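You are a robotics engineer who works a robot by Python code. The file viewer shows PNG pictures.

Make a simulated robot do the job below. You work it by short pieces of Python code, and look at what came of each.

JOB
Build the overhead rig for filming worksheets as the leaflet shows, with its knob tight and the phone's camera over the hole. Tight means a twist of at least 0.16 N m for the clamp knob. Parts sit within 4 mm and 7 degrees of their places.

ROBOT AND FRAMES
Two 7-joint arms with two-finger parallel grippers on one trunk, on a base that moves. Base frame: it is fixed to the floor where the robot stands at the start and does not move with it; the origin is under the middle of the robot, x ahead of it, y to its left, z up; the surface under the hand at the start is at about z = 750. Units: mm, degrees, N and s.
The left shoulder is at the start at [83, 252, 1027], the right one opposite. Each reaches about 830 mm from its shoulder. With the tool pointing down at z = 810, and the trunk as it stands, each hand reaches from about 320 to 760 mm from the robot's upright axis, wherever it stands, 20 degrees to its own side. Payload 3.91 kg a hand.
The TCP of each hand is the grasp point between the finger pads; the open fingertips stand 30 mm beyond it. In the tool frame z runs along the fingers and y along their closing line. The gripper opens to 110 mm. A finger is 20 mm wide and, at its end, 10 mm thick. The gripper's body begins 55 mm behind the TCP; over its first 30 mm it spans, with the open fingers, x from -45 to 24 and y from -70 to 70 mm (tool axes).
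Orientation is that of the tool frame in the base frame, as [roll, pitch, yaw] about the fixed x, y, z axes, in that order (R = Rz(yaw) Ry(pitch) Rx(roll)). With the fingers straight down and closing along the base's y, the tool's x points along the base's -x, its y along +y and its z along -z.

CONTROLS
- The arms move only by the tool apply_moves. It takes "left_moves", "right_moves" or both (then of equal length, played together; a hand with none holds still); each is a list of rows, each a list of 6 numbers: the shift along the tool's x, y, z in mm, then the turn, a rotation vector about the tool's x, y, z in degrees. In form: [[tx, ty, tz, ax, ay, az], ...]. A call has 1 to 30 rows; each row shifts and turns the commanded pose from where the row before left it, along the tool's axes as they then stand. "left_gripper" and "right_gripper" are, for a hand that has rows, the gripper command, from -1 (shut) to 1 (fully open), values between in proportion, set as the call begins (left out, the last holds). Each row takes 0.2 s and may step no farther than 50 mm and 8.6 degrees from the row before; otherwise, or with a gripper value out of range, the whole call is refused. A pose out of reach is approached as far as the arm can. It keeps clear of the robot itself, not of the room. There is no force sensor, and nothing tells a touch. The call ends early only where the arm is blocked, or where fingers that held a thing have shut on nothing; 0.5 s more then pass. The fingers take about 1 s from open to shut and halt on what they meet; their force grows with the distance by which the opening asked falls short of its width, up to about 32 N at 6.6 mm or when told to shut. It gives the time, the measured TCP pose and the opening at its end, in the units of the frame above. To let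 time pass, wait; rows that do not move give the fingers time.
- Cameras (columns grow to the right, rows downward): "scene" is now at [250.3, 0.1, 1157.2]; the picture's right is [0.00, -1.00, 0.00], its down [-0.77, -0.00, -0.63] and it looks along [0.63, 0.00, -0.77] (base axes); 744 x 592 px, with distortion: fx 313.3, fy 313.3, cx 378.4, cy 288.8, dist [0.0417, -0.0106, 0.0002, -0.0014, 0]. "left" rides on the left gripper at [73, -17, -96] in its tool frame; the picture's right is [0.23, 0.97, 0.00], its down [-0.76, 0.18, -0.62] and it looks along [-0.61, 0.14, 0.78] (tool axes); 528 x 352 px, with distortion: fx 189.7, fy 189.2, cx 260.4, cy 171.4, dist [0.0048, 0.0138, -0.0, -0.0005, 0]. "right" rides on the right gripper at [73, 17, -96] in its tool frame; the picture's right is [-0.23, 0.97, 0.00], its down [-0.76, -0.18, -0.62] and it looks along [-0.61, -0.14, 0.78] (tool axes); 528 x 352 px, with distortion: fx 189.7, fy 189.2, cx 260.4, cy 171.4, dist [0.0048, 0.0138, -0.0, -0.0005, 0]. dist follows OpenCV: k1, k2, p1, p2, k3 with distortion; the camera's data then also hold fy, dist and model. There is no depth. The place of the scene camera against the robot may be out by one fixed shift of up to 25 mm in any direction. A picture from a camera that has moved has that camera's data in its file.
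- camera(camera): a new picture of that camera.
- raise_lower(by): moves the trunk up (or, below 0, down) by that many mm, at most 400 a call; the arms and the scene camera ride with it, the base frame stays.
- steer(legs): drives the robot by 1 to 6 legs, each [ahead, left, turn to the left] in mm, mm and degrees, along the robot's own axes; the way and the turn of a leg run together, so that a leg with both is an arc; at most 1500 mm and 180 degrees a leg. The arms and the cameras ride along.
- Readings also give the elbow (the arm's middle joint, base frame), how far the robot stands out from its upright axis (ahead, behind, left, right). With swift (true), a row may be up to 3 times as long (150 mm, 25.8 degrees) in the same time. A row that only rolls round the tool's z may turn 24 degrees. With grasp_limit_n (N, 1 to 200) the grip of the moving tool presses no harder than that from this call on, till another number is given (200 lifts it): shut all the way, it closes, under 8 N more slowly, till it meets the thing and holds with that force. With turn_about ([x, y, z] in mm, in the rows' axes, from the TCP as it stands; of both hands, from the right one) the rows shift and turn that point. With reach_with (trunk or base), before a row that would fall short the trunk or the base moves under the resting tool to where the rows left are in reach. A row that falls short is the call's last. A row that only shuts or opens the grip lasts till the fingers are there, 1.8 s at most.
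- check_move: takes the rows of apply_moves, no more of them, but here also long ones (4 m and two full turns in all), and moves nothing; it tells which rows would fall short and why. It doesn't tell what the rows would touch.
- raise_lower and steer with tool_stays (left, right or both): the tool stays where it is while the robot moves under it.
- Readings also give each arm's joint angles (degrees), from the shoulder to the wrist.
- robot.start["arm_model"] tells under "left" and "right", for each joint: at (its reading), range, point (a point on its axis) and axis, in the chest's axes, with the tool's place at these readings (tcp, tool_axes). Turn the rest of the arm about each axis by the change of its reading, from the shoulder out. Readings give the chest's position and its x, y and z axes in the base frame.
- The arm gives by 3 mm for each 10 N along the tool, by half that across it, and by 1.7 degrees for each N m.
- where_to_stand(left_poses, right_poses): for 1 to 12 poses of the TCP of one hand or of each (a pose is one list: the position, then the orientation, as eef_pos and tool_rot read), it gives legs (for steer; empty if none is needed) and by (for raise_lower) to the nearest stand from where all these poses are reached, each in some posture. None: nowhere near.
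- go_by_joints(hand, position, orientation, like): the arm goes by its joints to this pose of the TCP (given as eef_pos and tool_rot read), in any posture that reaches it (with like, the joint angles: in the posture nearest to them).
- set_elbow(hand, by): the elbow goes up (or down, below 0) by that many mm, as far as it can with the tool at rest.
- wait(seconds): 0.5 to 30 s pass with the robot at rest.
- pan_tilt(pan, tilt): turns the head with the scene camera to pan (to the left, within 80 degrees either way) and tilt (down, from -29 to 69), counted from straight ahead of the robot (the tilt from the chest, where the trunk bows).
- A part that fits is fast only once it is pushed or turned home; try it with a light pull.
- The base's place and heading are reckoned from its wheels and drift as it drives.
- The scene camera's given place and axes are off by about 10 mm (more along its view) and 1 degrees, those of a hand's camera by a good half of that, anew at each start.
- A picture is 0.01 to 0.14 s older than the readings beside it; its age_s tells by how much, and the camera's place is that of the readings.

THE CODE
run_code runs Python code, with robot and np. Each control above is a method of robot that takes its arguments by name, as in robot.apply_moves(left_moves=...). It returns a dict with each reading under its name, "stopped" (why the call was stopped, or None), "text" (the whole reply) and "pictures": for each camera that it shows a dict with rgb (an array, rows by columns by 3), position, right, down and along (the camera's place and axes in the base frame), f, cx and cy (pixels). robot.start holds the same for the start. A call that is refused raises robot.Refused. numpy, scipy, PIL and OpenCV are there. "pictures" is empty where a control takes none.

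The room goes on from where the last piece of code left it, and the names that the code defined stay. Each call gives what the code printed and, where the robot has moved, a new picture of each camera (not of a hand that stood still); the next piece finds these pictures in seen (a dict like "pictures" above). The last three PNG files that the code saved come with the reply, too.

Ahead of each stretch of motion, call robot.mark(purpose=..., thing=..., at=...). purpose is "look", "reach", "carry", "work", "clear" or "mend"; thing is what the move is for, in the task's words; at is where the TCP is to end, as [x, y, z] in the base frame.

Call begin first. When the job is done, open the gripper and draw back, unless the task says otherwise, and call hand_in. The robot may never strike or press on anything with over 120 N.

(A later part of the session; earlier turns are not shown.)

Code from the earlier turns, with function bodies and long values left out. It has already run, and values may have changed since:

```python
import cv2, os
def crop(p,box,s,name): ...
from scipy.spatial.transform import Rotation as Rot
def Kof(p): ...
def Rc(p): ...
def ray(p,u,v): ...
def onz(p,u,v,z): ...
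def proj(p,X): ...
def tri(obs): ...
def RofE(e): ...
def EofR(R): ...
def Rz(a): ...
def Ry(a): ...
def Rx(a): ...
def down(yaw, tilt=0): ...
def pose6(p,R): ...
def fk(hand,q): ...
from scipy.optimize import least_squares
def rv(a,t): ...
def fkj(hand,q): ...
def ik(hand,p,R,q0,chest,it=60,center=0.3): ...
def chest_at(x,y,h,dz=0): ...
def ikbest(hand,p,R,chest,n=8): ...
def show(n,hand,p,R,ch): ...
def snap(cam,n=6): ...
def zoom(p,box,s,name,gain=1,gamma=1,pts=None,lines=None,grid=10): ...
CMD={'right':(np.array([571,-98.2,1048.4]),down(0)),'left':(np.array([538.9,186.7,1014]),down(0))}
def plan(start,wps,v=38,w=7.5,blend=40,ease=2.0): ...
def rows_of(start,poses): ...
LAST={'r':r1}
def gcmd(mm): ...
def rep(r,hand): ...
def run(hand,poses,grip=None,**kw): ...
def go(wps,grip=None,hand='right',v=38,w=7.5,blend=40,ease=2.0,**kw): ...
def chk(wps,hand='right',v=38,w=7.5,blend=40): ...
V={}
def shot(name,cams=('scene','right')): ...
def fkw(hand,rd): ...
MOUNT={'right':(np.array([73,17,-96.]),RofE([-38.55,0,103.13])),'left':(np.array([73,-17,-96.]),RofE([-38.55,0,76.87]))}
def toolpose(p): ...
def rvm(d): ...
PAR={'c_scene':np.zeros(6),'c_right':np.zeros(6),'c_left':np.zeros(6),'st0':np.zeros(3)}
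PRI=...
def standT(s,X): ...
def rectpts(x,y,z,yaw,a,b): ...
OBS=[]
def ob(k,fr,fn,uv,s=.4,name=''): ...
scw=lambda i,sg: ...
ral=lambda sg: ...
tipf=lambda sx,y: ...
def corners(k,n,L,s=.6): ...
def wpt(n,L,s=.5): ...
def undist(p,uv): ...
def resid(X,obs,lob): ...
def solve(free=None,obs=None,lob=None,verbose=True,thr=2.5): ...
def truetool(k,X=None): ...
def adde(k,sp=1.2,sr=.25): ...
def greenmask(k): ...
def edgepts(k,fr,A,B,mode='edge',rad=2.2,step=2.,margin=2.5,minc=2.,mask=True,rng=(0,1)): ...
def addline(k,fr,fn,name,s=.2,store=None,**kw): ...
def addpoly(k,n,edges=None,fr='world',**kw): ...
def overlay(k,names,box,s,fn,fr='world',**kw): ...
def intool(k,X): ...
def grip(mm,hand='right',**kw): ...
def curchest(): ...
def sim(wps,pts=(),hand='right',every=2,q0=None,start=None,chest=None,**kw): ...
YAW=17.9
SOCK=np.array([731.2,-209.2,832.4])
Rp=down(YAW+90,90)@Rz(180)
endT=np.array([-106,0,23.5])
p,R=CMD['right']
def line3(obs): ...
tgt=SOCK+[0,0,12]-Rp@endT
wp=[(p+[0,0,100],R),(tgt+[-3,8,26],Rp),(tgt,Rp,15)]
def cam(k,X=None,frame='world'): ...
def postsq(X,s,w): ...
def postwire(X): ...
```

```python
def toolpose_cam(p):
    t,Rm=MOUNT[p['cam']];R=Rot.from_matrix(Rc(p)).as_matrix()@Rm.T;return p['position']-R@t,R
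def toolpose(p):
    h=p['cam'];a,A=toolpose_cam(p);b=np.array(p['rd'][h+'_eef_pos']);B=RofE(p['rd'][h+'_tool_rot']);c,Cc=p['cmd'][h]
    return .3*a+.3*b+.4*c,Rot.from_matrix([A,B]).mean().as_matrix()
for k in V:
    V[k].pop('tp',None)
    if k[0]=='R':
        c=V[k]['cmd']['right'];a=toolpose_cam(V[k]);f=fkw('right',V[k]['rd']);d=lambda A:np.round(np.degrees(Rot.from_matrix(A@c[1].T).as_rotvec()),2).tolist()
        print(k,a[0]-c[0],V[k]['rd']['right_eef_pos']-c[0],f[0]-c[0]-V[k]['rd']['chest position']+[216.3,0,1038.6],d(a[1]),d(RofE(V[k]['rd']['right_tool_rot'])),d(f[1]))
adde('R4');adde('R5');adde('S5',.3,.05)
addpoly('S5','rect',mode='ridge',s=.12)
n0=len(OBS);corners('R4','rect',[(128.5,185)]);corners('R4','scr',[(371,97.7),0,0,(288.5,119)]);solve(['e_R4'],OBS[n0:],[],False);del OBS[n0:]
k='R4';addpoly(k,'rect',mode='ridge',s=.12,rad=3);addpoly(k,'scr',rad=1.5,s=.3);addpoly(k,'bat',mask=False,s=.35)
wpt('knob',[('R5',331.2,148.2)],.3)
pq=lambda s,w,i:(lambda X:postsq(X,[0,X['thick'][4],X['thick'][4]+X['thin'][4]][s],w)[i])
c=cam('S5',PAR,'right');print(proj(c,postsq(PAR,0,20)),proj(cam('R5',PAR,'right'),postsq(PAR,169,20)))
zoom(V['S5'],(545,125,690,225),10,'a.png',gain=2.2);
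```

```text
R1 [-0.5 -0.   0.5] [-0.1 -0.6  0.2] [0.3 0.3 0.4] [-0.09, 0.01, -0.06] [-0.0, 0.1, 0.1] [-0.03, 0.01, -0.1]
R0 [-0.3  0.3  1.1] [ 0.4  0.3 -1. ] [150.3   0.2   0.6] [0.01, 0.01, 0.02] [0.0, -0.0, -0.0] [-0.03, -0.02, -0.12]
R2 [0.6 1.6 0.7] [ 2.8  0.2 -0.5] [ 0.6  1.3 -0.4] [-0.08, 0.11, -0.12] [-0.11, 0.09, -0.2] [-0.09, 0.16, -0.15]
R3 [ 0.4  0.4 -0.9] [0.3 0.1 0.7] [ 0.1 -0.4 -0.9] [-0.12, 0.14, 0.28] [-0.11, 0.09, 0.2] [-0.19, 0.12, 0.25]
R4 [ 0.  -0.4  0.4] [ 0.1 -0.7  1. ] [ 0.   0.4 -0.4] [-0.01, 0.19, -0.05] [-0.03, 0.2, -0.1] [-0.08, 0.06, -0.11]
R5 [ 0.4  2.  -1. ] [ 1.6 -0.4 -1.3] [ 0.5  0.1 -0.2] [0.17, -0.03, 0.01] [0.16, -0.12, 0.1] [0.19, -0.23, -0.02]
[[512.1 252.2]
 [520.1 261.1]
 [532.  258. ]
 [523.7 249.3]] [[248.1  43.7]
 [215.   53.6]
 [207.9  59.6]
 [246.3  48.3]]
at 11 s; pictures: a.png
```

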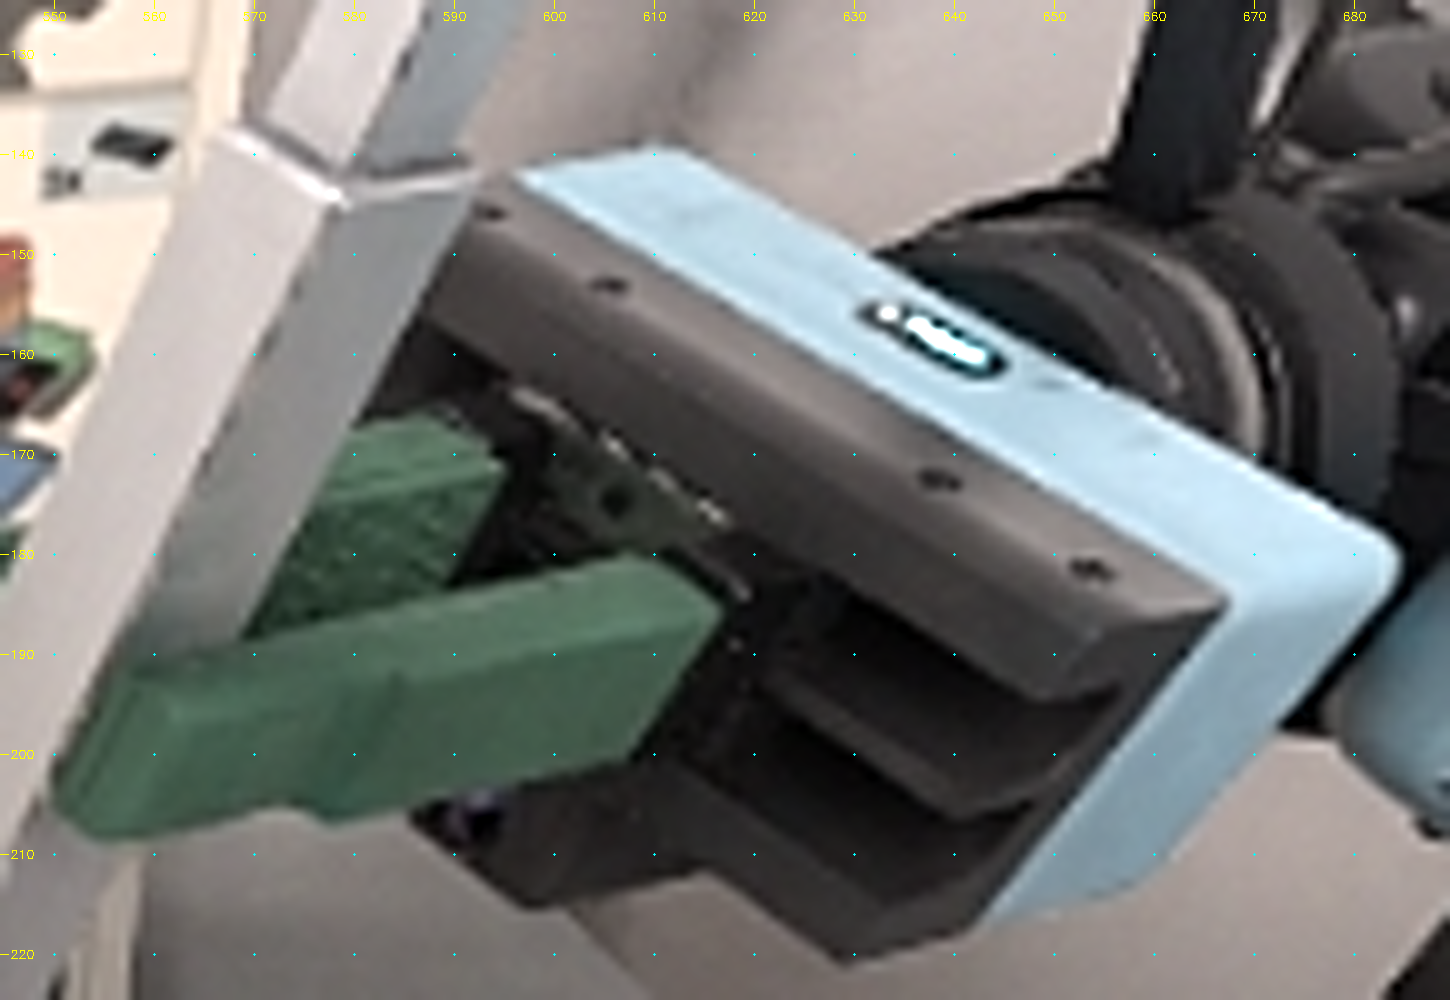

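```python
for i,sg,u,v in [(1,1,593.7,145.8),(2,1,605.4,153),(2,-1,638.5,172.5),(1,-1,653.7,181.5)]: ob('S5','right',scw(i,sg),(u,v),.3,'screw')
ob('S5','right',lambda X:X['led'],(633.4,155.8),.3,'led')
n0=len(OBS)
for s,w,i,u,v in [(0,20,0,513.7,252.3),(0,20,1,520.6,260.3),(0,20,2,532,257.3),(1,20,0,566,137.7),(1,20,1,578.6,144.7),(1,20,2,592.8,142)]: ob('S5','right',pq(s,w,i),(u,v),.5,'postc')
solve(['e_R5','pin_h','e_S5'],verbose=False);del OBS[n0:]
seg=lambda a,b:(lambda X:np.array([pq(*a)(X),pq(*b)(X)]))
for i in(0,2):
    addline('S5','right',seg((0,20,i),(1,20,i)),'pl%d'%i,s=.3,rad=1.6);addline('S5','right',seg((1,14,i),(2,14,i)),'pt%d'%i,s=.4,rad=1.6)
for i in(0,1): addline('S5','right',seg((0,20,i),(0,20,i+1)),'pe%d'%i,s=.3,rad=1.6)
for k in('R5',):
    for i in(0,2): addline(k,'right',seg((0,20,i),(1,20,i)),'pl%d'%i,s=.4,rad=2,rng=(.72,1))
    addline(k,'right',seg((1,14,2),(2,14,2)),'pt',s=.4,rad=2)
# the post did not move in the hand between R4 and R5: tie its end to where it lay
LOB_extra=lambda X:(truetool('R4',X)[0]+truetool('R4',X)[1]@postsq(X,106,20).mean(0))[2]-(X['thick'][2]-10)
solve()
def postworld(k):
    p,R=truetool(k);a=p+R@postsq(PAR,0,20).mean(0);b=p+R@postsq(PAR,250,20).mean(0);return a,(b-a)
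a,d=postworld('R5');print('end-sock',a-PAR['sock'][:3],'in plate axes',Rz(-YAW)@(a-PAR['sock'][:3]),'lean',d,LOB_extra(PAR))
overlay('S5',postwire(PAR),(490,220,560,280),16,'a.png',fr='right',gain=1.8);
```

```text
rms 0.67 515
  c_scene [-6.87, 1.42, -13.46, 1.24, 0.4, 0.51] +- [0.93, 0.72, 1.03, 0.06, 0.11, 0.1]
  c_right [1.57, -0.21, -0.69, -0.59, -0.09, 0.85] +- [0.22, 0.47, 0.53, 0.13, 0.1, 0.07]
  c_left [-2.63, 1.74, 4.42, -0.04, -0.15, -0.3] +- [0.23, 0.47, 0.52, 0.17, 0.13, 0.08]
  st0 [0.17, -0.34, 0.01] +- [0.47, 0.54, 0.05]
  screw [22.44, 45.5, 24.97, -62.94] +- [0.33, 0.16, 0.1, 0.56]
  rail [21.35, 54.9, -54.1] +- [0.4, 0.26, 0.59]
  tip [9.28, 29.74] +- [0.16, 0.49]
  led [23.55, 6.47, -86.72] +- [0.45, 0.15, 0.58]
  rect [630.71, -242.93, 762.73, 17.89, 148.37, 250.3] +- [0.81, 0.98, 0.98, 0.12, 0.45, 0.84]
  sock [731.57, -209.89, 832.81, 19.28, 36.77] +- [0.96, 0.92, 0.88, 0.26, 0.32]
  scr [570.14, 52.84, 762.65, 9.14, 90.71, 51.31] +- [0.62, 0.6, 1.01, 0.2, 0.34, 0.23]
  bat [558.38, 131.45, 772.98, 42.69, 68.69, 36.67] +- [0.67, 0.71, 1.01, 0.36, 0.37, 0.33]
  thick [661.21, 15.08, 771.21, 7.65, 169.47, 20.14] +- [0.78, 0.59, 1.09, 0.18, 0.8, 0.2]
  btn [514.13, 43.75, 761.51] +- [0.78, 0.73, 1.6]
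  g1 [714.74, 309.08, 757.72] +- [1.29, 1.54, 1.51]
  g2 [667.21, 303.72, 757.71] +- [1.44, 1.83, 2.15]
  pin [539.15, 197.8, 764.83] +- [0.99, 1.03, 1.82]
  knob [774.16, 46.32, 771.27] +- [1.35, 0.87, 1.37]
  e_R1 [-0.63, 0.96, -0.62, 0.13, -0.23, -0.03] +- [0.63, 0.73, 0.68, 0.1, 0.14, 0.11]
  e_R2 [-0.81, 0.19, 0.64, 0.1, -0.17, 0.11] +- [0.57, 0.56, 0.57, 0.09, 0.15, 0.11]
  e_L1 [0.43, 0.19, 0.48, 0.02, -0.01, -0.03] +- [0.78, 0.84, 0.87, 0.14, 0.17, 0.15]
  e_R3 [0.24, -0.46, -0.06, 0.08, 0.45, 0.15] +- [0.57, 0.57, 0.63, 0.11, 0.18, 0.11]
  thin [534.74, -2.08, 768.56, 7.77, 85.86, 14.27] +- [1.43, 0.64, 1.36, 0.29, 1.97, 0.18]
  pin_h [-104.23, 0.03, 22.92, 0.17, 0.07, -0.09] +- [0.93, 0.28, 0.86, 0.32, 0.38, 0.13]
  e_R4 [0.03, 0.19, 0.11, 0.02, -0.06, 0.02] +- [0.58, 0.58, 0.65, 0.12, 0.17, 0.12]
  e_R5 [0.65, -1.29, -0.59, 0.06, -0.09, -0.02] +- [0.97, 1.04, 0.83, 0.19, 0.2, 0.2]
  e_S5 [0.02, 0.02, 0.02, -0.0, -0.0, -0.0] +- [0.24, 0.24, 0.27, 0.03, 0.03, 0.04]
  bad: [('R3', 'rect_e0', [0.4, -0.1]), ('R3', 'sout_e3', [-1.0, -0.8]), ('S5', 'pl2', [-0.7, -0.9])]
end-sock [ 1.4 -0.3 12.2] in plate axes [ 1.2 -0.7 12.2] lean [ -1.   -1.4 250. ] 1.524887384822705
at 11 s; pictures: a.png
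```

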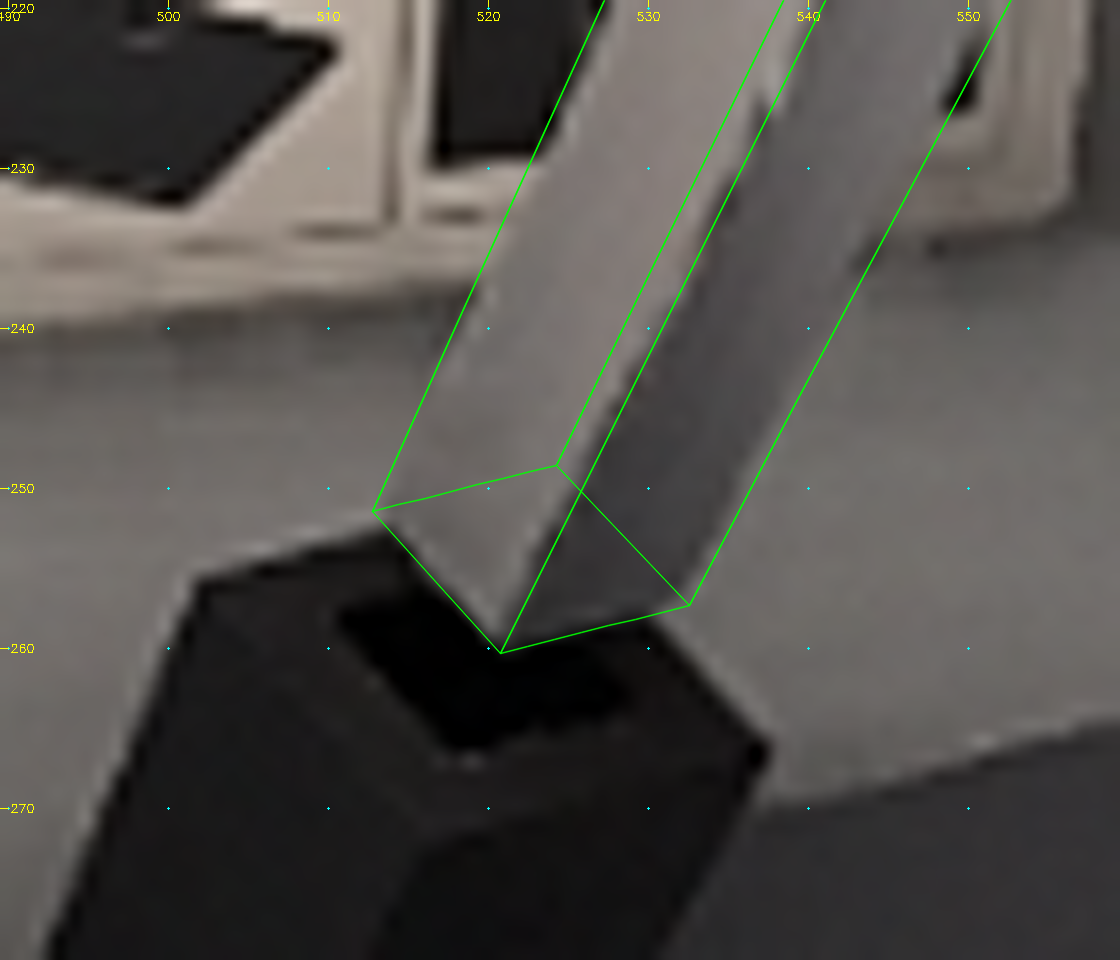

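```python
def fkt(rd,hand='right'):
    p,R,_,_=fkj(hand,rd[hand+'_joint angles']);return CH[1]@p+CH[0],CH[1]@R
CH=(np.array([216.3,0,1038.6]),Rz(0.05)@Ry(34.26))
_rep=rep
def rep(r,hand):
    p,R=CMD[hand];Rm=RofE(r[hand+'_tool_rot'])
    print('t',r['time'],'stop',r['stopped'],'| cmd',p,'meas-cmd',np.array(r[hand+'_eef_pos'])-p,'fk-cmd',fkt(r,hand)[0]-p,'rot',np.round(np.degrees(Rot.from_matrix(Rm@R.T).as_rotvec()),2).tolist(),'gap',r[hand+'_finger_gap'],'\n   q',r[hand+'_joint angles'],'elbow',r[hand+'_elbow'],'chest',r['chest position'])
p,R=CMD['right']
go([(p+[-1.0,.4,-7],R),(p+[-1.0,.4,-16],R,4)],v=7,blend=2)
shot('6')
overlay('S6',postwire(PAR),(490,220,560,280),16,'a.png',fr='right',gain=1.8)
overlay('R6',postwire(PAR),(180,0,400,220),5,'b.png',fr='right',gain=1.3);
```

```text
t 13.1 stop None | cmd [ 737.4 -231.2  934.4] meas-cmd [ 1.4 -0.4 -0.3] fk-cmd [ 0.4 -0.3 -0.1] rot [0.24, -0.17, 0.1] gap 19.6 
   q [104.4, 41.1, -67.4, 56.2, -17.3, 95.6, -90.9] elbow [489.8, -451.4, 948.2] chest [218.1, -0.9, 1038.6]
at 13 s; pictures: scene, right, a.png, b.png
```

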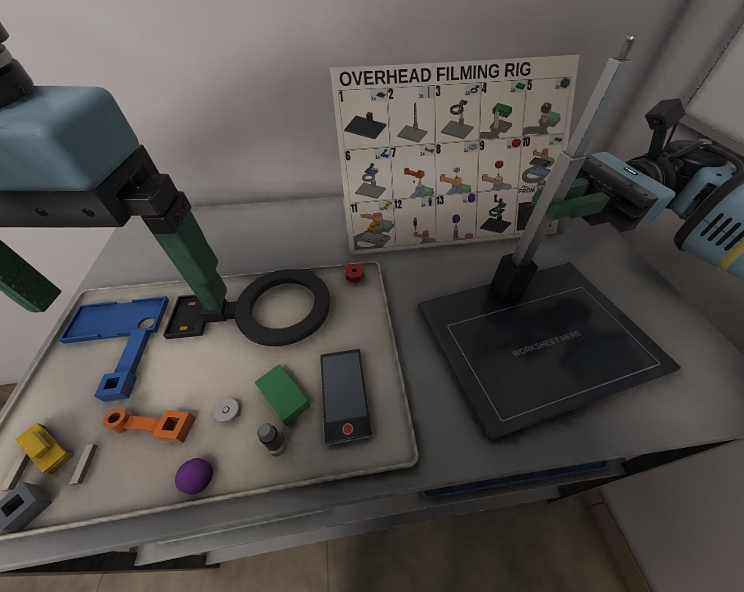

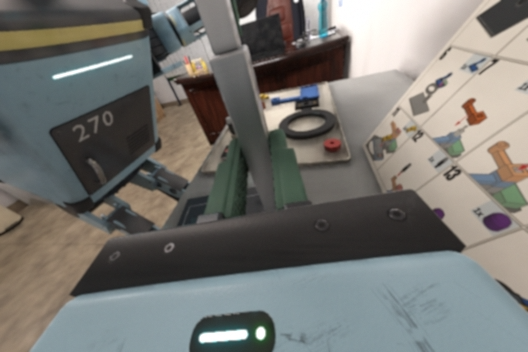

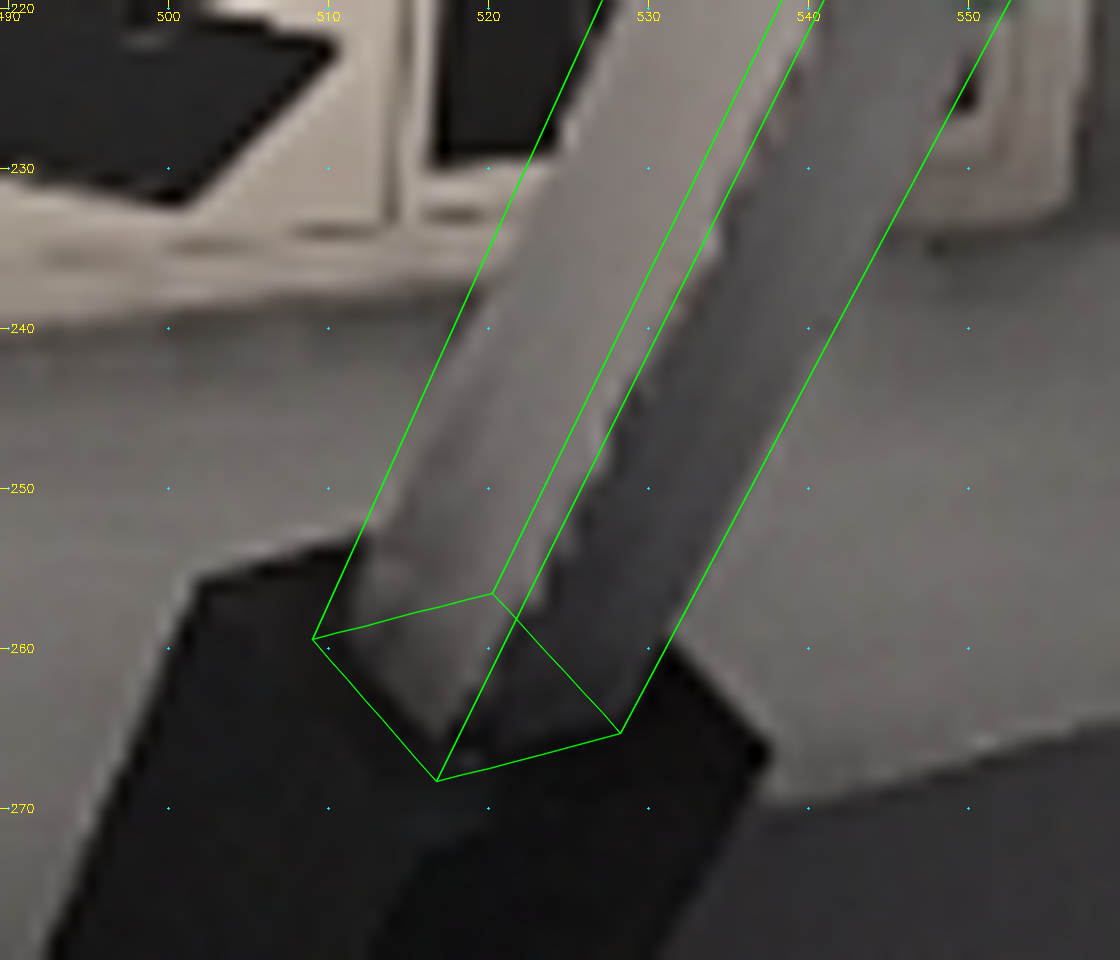

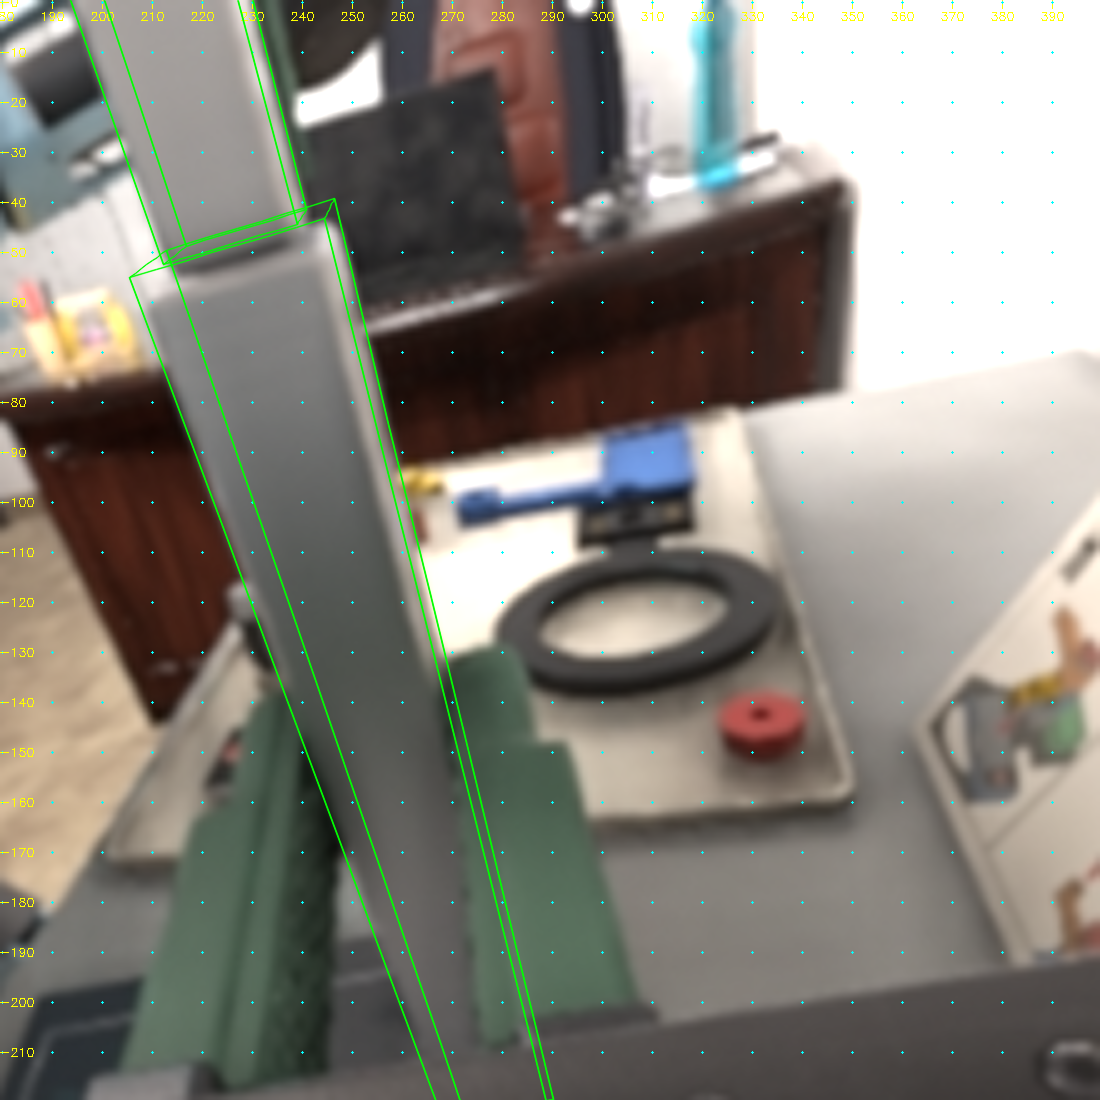

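```python
robot.mark(purpose="work",thing="post",at=[737.4,-231.2,868])
p,R=CMD['right']
go([(p+[0,0,-50],R),(p+[0,0,-62],R,6)],v=14,blend=2)
shot('7')
def flow(a,b,box):
    x0,y0,x1,y1=box;A=V[a]['f32'][y0:y1,x0:x1].mean(2).astype(np.float32);m=8
    B=V[b]['f32'][max(0,y0-m):y1+m,x0-m:x1+m].mean(2).astype(np.float32)
    u=lambda I:cv2.resize(I,None,fx=6,fy=6,interpolation=cv2.INTER_CUBIC)
    r=cv2.matchTemplate(u(B),u(A),cv2.TM_CCOEFF_NORMED);_,mx,_,l=cv2.minMaxLoc(r)
    return round(l[0]/6-m,2),round(l[1]/6-min(m,y0),2),round(mx,2)
print(flow('R5','R7',(214,44,240,62)),flow('S5','S7',(490,408,515,428)))
```

```text
t 15.1 stop None | cmd [ 737.4 -231.2  872.4] meas-cmd [1.2 0.9 1.3] fk-cmd [0.7 0.1 0.4] rot [-0.06, -0.08, -0.1] gap 19.6 
   q [99.7, 37.9, -67.6, 50.0, -20.1, 98.2, -97.4] elbow [493.0, -439.0, 919.9] chest [218.2, -0.8, 1038.6]
(0.0, 0.0, 0.98) (0.0, 0.0, 1.0)
at 15 s; pictures: scene, right
```

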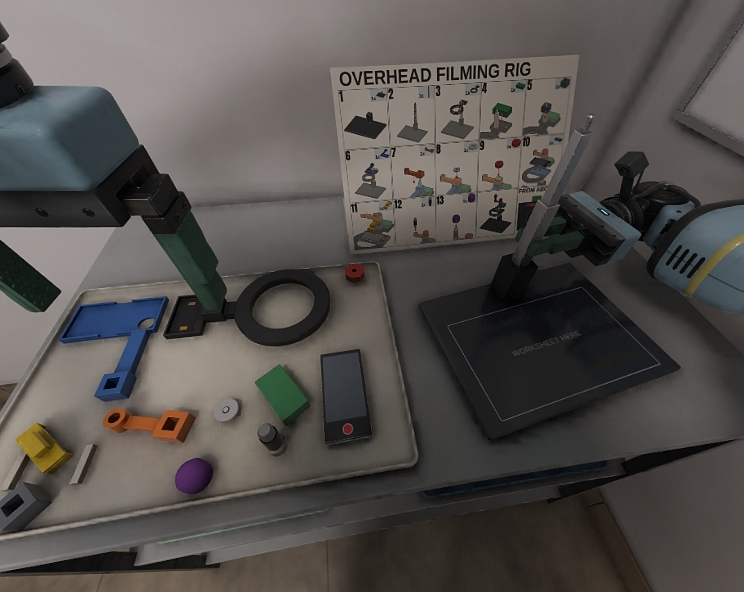

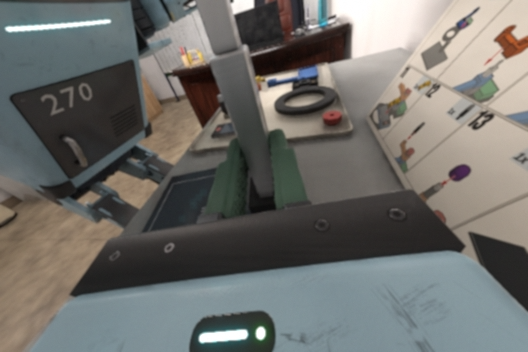

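```python
p,R=CMD['right']
go([(p+[0,0,-7.5],R)],v=3,ease=1)
shot('8')
print(flow('R5','R8',(214,44,240,62)),flow('S5','S8',(490,408,515,428)),flow('S7','S8',(582,112,595,136)))
```

```text
t 16.2 stop None | cmd [ 737.4 -231.2  864.9] meas-cmd [0.5 0.6 4.4] fk-cmd [ 1.2 -0.   3. ] rot [0.04, -0.09, -0.1] gap 19.6 
   q [99.4, 37.4, -67.6, 49.0, -20.3, 98.7, -97.9] elbow [495.5, -433.4, 919.0] chest [215.5, -0.1, 1037.8]
(0.0, -0.17, 0.98) (-0.17, -0.17, 0.97) (-2.0, 4.17, 0.9)
at 16 s; pictures: scene, right
```

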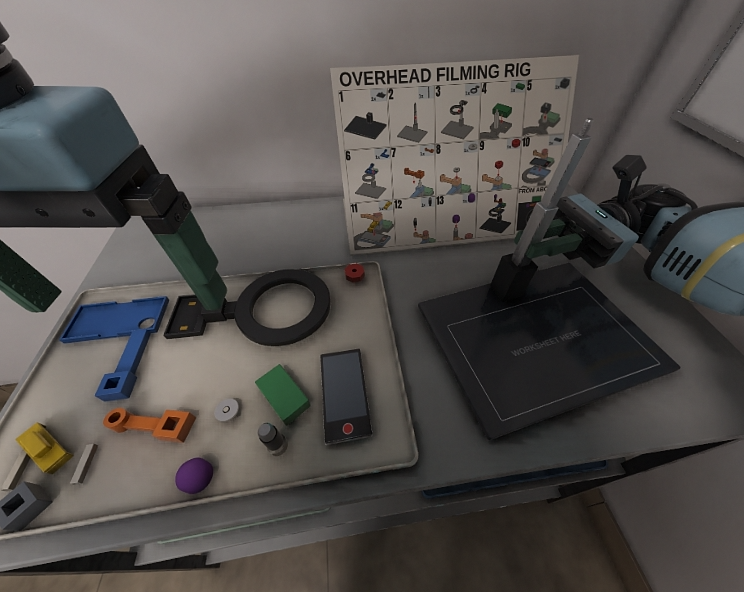

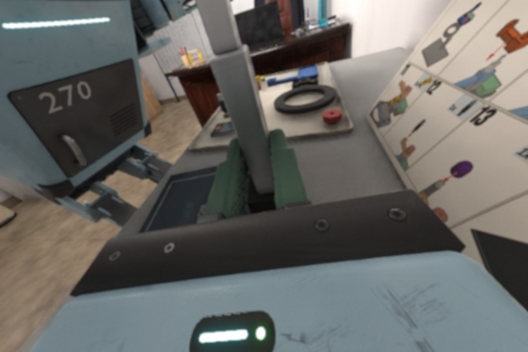

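```python
p,R=CMD['right']
go([(p+[0,0,5.2],R)],v=3,ease=1)
shot('9')
print(flow('R5','R9',(214,44,240,62)),flow('S8','S9',(490,408,515,428)),flow('S8','S9',(497,250,513,266)),flow('S8','S9',(580,116,593,140)))
```

```text
t 16.9 stop None | cmd [ 737.4 -231.2  870.1] meas-cmd [ 0.3  0.9 -0.7] fk-cmd [-0.  -0.  -1.6] rot [-0.13, -0.15, 0.1] gap 19.6 
   q [99.3, 37.8, -67.5, 49.8, -20.4, 98.3, -97.8] elbow [494.3, -433.6, 920.1] chest [216.8, 0.0, 1038.8]
(0.0, -0.17, 0.98) (0.17, 0.33, 0.96) (0.17, 0.0, 1.0) (-0.17, -0.17, 0.94)
at 17 s; pictures: scene, right
```

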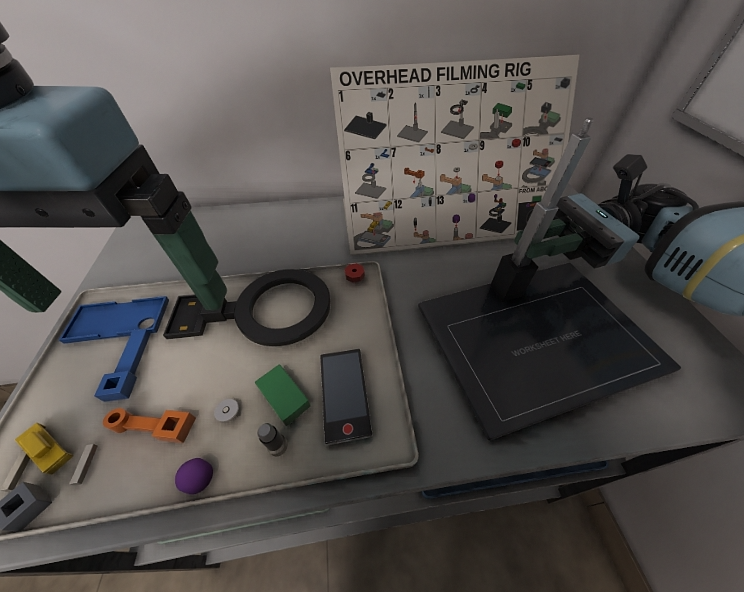

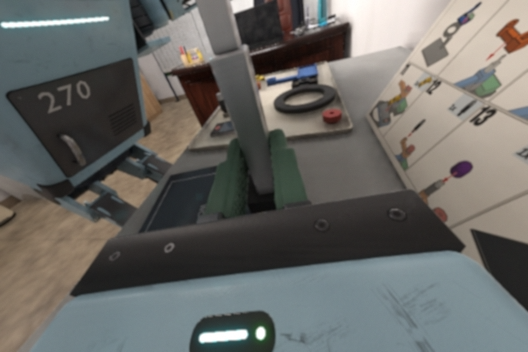

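```python
zoom(V['S5'],(50,280,250,410),8,'a.png',gain=1.5,gamma=.8)
zoom(V['S5'],(0,390,250,540),7,'b.png',gain=1.4)
zoom(V['L1'],(255,5,440,190),8,'c.png',gain=1.2,gamma=.85);
```

```text
at 17 s; pictures: a.png, b.png, c.png
```

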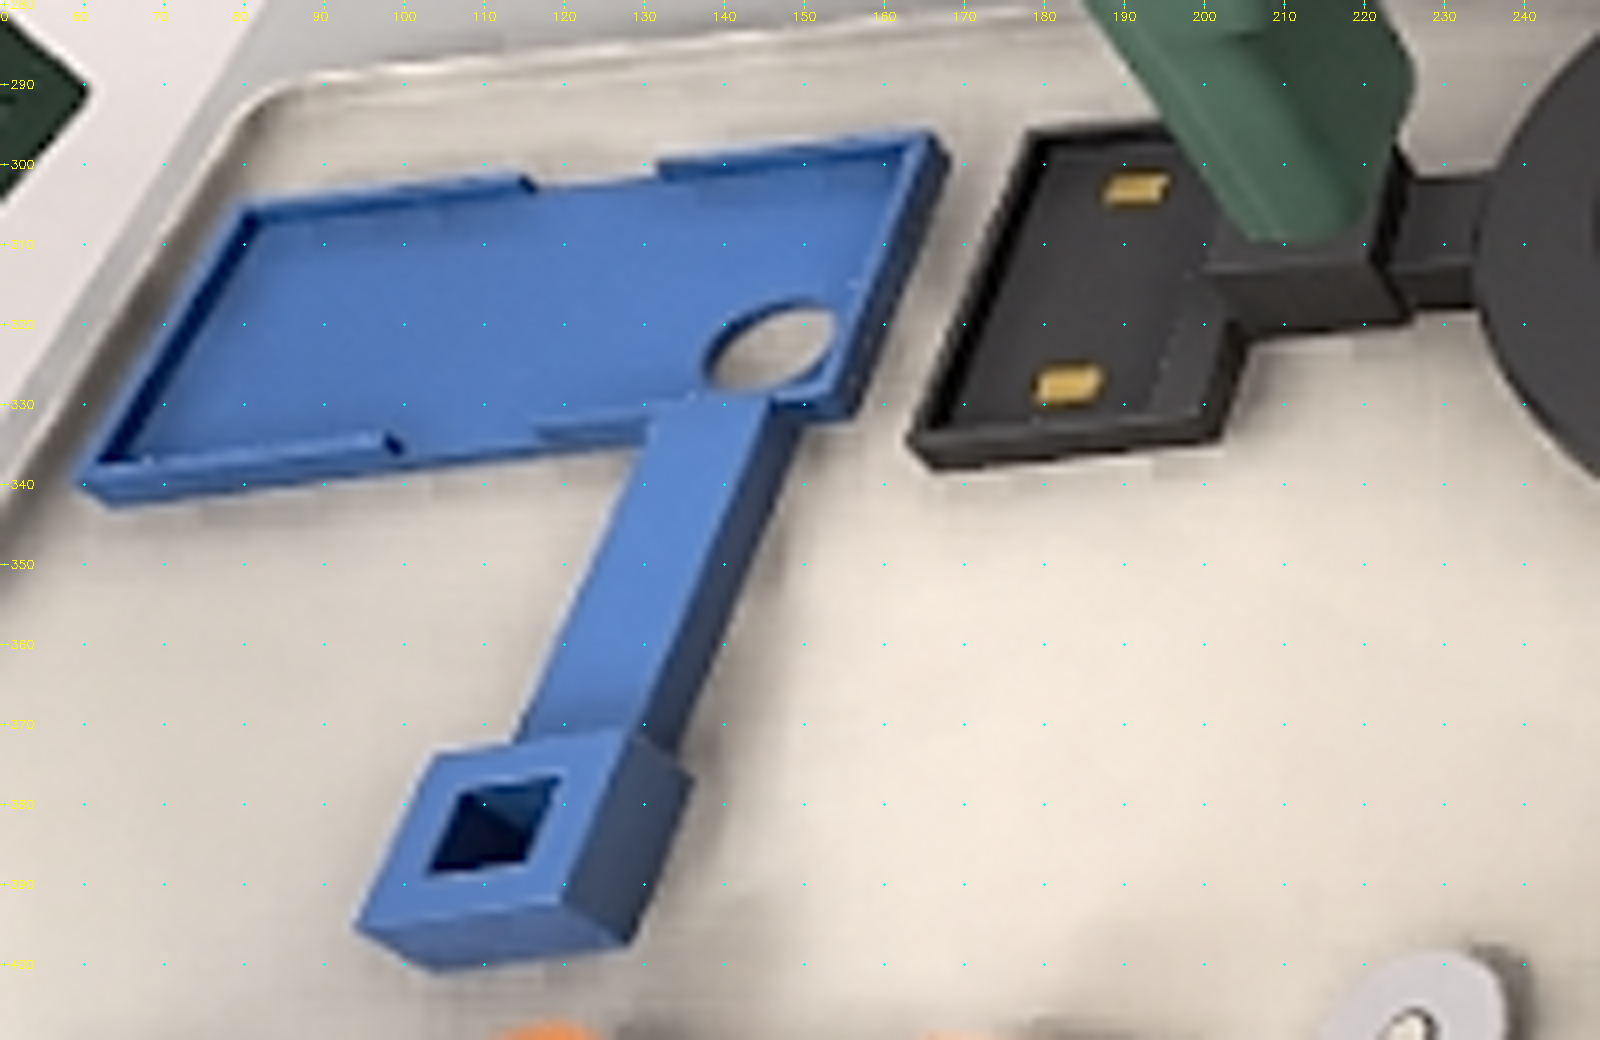

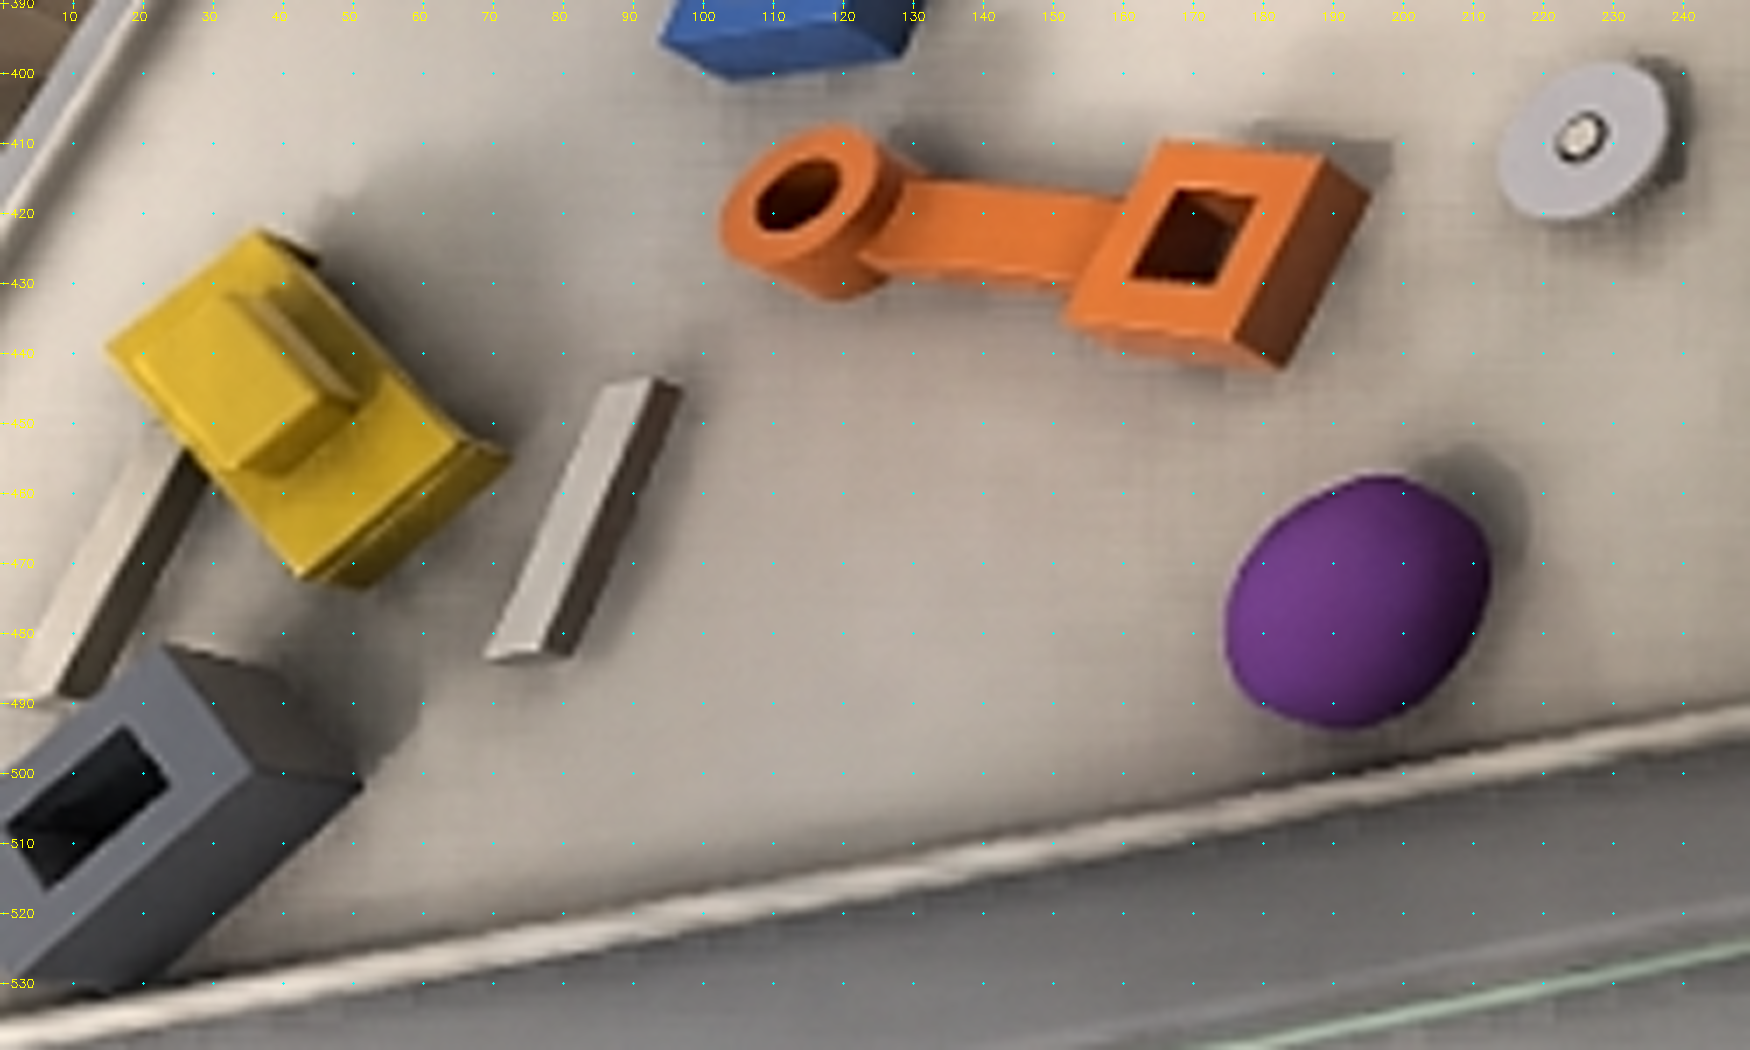

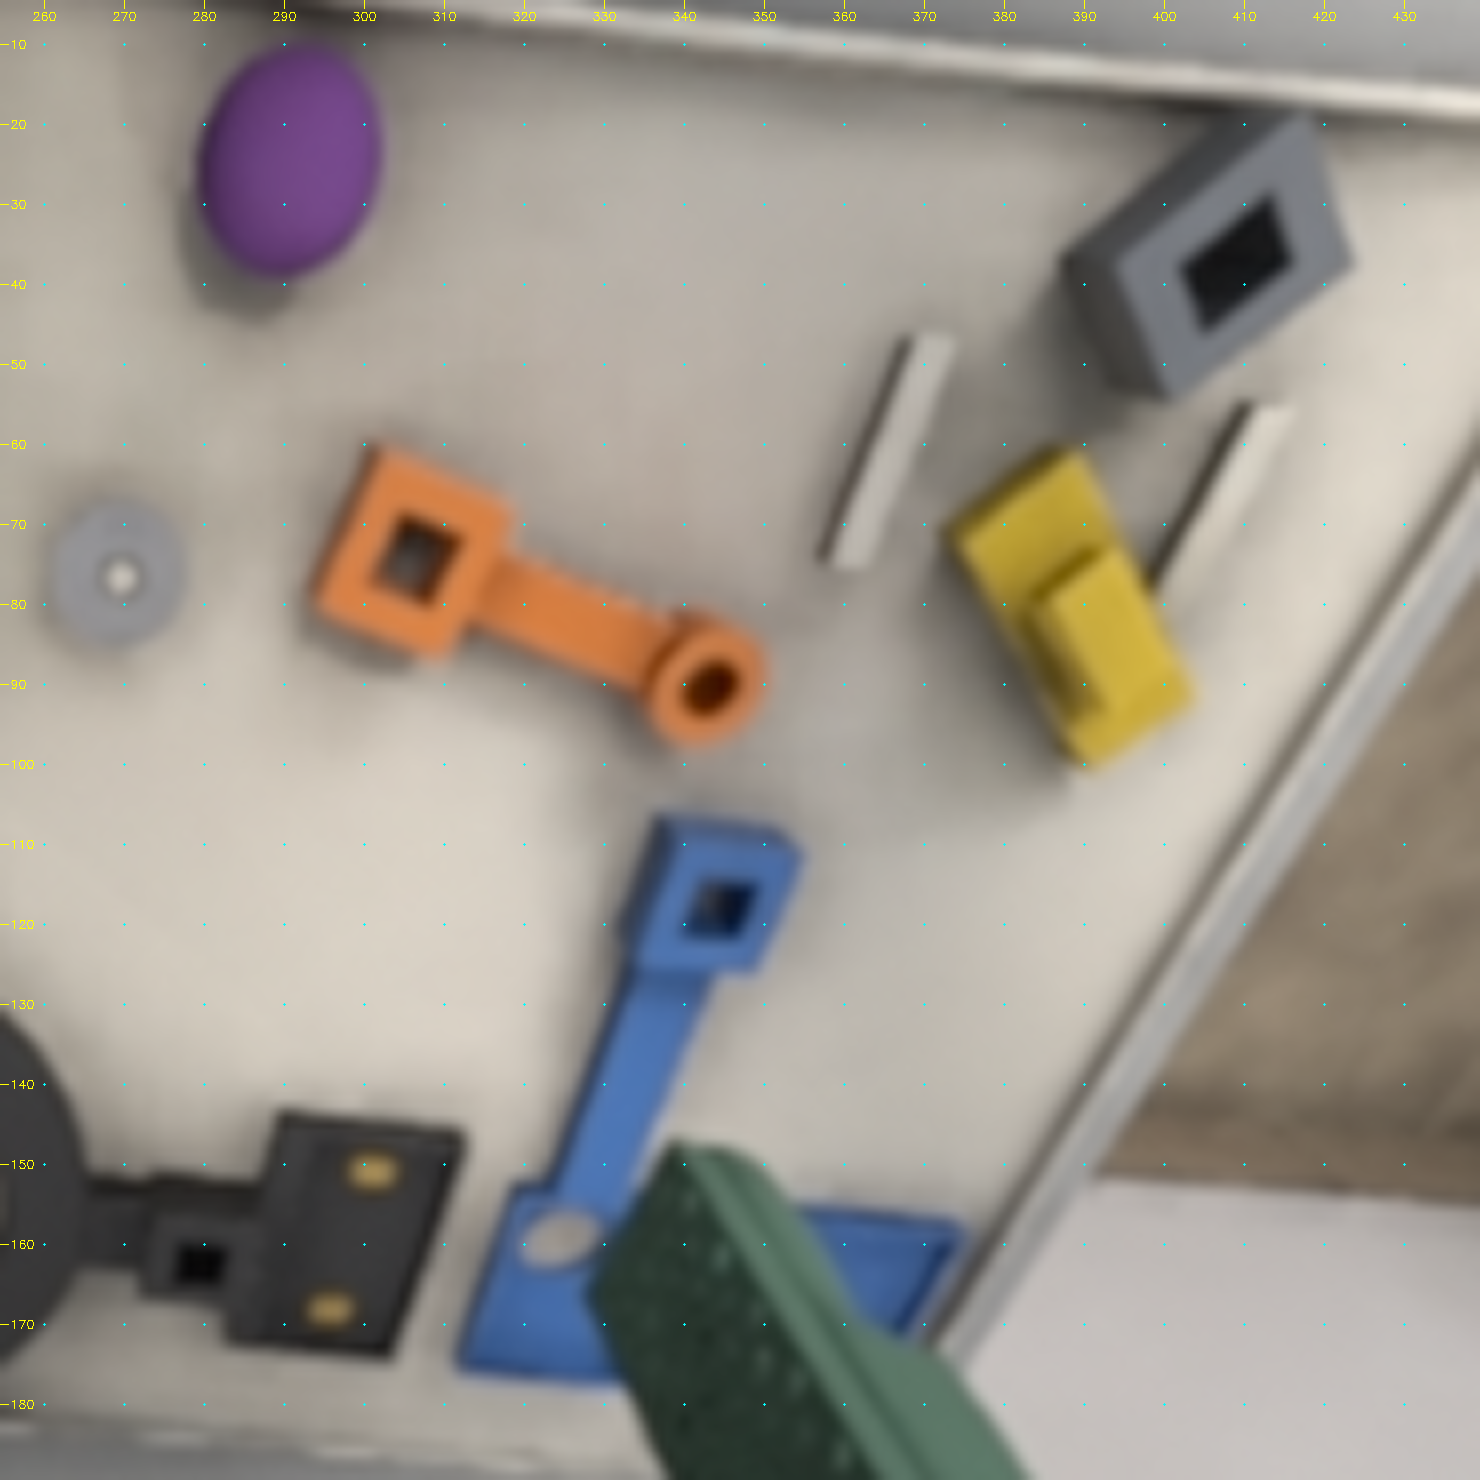

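```python
ZF=752.
def fitpts(x0,model,L,prior=None,verbose=True):
    # L: (view, index, u, v)
    cs={k:(cam(k) if isinstance(k,str) else cam(k[0],PAR,k[1])) for k in set(l[0] for l in L)};x0=np.array(x0,float)
    def f(x):
        Q=model(x);r=[proj(cs[k],Q[i])[0]-[u,v] for k,i,u,v in L]
        if prior is not None: r.append((x-x0)/np.array(prior)*.4)
        return np.concatenate(r)
    s=least_squares(f,x0,loss='soft_l1',f_scale=.7)
    if verbose: print(np.round(s.x,1).tolist(),'rms',np.sqrt(np.mean(s.fun**2)).round(2),'max',np.abs(s.fun).max().round(1))
    return s.x
def collar(x): # x,y,ztop,yaw,outer,inner : 0-3 top outer, 4-7 top inner, 8-11 bottom outer
    return np.vstack([rectpts(*x[:4],x[4],x[4]),rectpts(*x[:4],x[5],x[5]),rectpts(x[0],x[1],ZF,x[3],x[4],x[4])])
blue=fitpts([565,360,772,8,33,16],collar,[('S5',0,103.8,373.8),('S5',1,93.7,395.5),('S5',2,119.3,392.5),('S5',3,128.3,370.6),('S5',4,107,378.6),('S5',5,102.5,389),('S5',6,115.2,387),('S5',7,119.8,376.6),('S5',9,104,401),('S5',10,128.3,397.6),('S5',11,136,376.5),('L1',0,349,126),('L1',1,355,110.5),('L1',3,333.7,125.7),('L1',4,346.5,122),('L1',5,349.5,114.5),('L1',7,339.7,121.7)])
orange=fitpts([520,270,770,-5,33,16],collar,[('S5',0,165.3,409.4),('S5',1,151.2,435.4),('S5',2,175.3,438.6),('S5',3,188.7,411.8),('S5',4,167.6,416.3),('S5',5,160.9,429.2),('S5',6,173,430.3),('S5',7,179.3,417.4),('S5',10,182.7,442.5),('S5',11,195.3,417.2),('L1',0,309.5,87),('L1',1,319,67.3),('L1',2,302.3,60),('L1',3,293.3,80),('L1',4,308.3,80.3),('L1',5,312.5,71.8),('L1',6,304.7,68.4),('L1',7,300.7,77.3)])
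grey=fitpts([440,380,782,-30,33,16],collar,[('S5',3,22.8,481.3),('S5',2,35.5,499.3),('S5',4,0.3,507.7),('S5',5,6.2,516.8),('S5',6,24,501.7),('S5',7,17.5,493),('S5',10,51.5,502),('L1',0,424,37.7),('L1',1,417.7,18.5),('L1',2,393.5,38),('L1',3,400.5,54.7),('L1',4,416.3,37.3),('L1',5,413.5,28.5),('L1',6,401.7,38),('L1',7,405,46.3),('L1',10,387,36.5)])
ringc=fitpts([695,260,772,8,33,16],collar,[('R2',4,493.5,140),('R2',5,503.5,130),('R2',6,489.3,133.3),('R2',7,480.3,143.8),('R2',2,481,128),('R2',10,463.5,120.7),('L1',4,281.8,165),('L1',5,283,160),('L1',6,276.8,159.8),('L1',7,276.2,165),('S5',1,200,313.3),('S5',2,220.7,311.8),('S5',10,226,320)])
c=cam('S5')
def loc(o,Q): return (np.array(Q)-[o[0],o[1],ZF])@Rz(o[3])
for h in (8,10):
  print('cradle rim',h,[loc(blue,onz(c,u,v,ZF+h)) for u,v in[(58.5,339.7),(79,305),(165.5,295.7),(115,301.3),(131.3,299.5),(97.7,333.3),(116,332.5)]])
print('cradle foot',[loc(blue,onz(c,u,v,ZF)) for u,v in[(63,343),(168.5,299.3),(156.3,332),(150,333),(134,373)]])
print('arm top',[loc(blue,onz(c,u,v,ZF+10)) for u,v in[(130.5,333),(113.5,371),(145.7,330),(129.5,370)]],'hole',loc(blue,onz(c,145.7,322.7,ZF+4)))
print('bat tray',[loc(ringc,onz(c,u,v,ZF+h)) for u,v,h in[(162.7,334.3,9),(177.7,295.8,9),(166,338.7,0),(202.3,334.5,0),(226,318,0),(223.5,313.3,10)]])
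def fitcircle(x0,L,prior=None):
    cs={k:(cam(k) if isinstance(k,str) else cam(k[0],PAR,k[1])) for k in set(l[0] for l in L)};x0=np.array(x0,float)
    def f(x):
        r=[np.linalg.norm(onz(cs[k],u,v,x[2])[:2]-x[:2])-x[3] for k,u,v in L]
        return np.r_[r,(x-x0)/np.array(prior)*.3] if prior is not None else np.array(r)
    s=least_squares(f,x0,loss='soft_l1',f_scale=.5);print(np.round(s.x,2).tolist(),'rms',np.sqrt(np.mean(s.fun**2)).round(2));return s.x
ro=fitcircle([710,160,764,70],[('R2',457.7,120),('R2',446,150),('R2',420,176),('R2',365,192.5),('R2',340,187),('S5',290,268.5),('S5',234.2,310),('R2',430,90),('R2',324.5,160)])
ri=fitcircle([710,160,764,45],[('R2',400,111),('R2',342,160),('R2',360,127.5),('R2',433.7,135),('R2',375,181),('S5',275,328.3),('S5',314.3,300)])
print(loc(ringc,ro[:3]))
```

```text
[574.3, 350.8, 770.8, 8.1, 29.2, 14.4] rms 0.36 max 1.0
[521.2, 254.1, 771.6, -6.9, 29.6, 14.2] rms 0.42 max 1.2
[444.9, 377.3, 772.9, 56.6, 29.4, 14.6] rms 0.34 max 0.7
[695.9, 262.7, 775.9, 7.4, 28.6, 13.3] rms 0.83 max 2.8
cradle rim 8 [array([ 89.5, 108.3,   8. ]), array([154.1, 108.6,   8. ]), array([153.9, -18. ,   8. ]), array([153.7,  56.9,   8. ]), array([153.7,  33.1,   8. ]), array([92.5, 58.4,  8. ]), array([89.8, 32.9,  8. ])]
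cradle rim 10 [array([ 87.9, 106.3,  10. ]), array([152.3, 106.6,  10. ]), array([152. , -19.4,  10. ]), array([151.8,  55.1,  10. ]), array([151.8,  31.4,  10. ]), array([90.9, 56.5, 10. ]), array([88.3, 31.2, 10. ])]
cradle foot [array([ 88.6, 107.6,   0. ]), array([152.5, -19.1,   0. ]), array([ 87.6, -18.8,   0. ]), array([ 87.2, -10.1,   0. ]), array([21.3, -9.5,  0. ])]
arm top [array([84. , 10.3, 10. ]), array([22.8, 10.9, 10. ]), array([86.2, -9.6, 10. ]), array([20.9, -9.4, 10. ])] hole [105.1  -0.8   4. ]
bat tray [array([-33.8,  68.4,   9. ]), array([41., 67.,  9.]), array([-36.1,  67.5,   0. ]), array([-36.1,  16.2,   0. ]), array([ -9.3, -13.7,   0. ]), array([ -7.3, -13.1,  10. ])]
[706.87, 158.49, 770.34, 72.8] rms 1.06
[705.44, 157.68, 771.03, 50.66] rms 0.42
[  -2.5 -104.7   18.3]
at 17 s; pictures: none, as the robot has not moved
```

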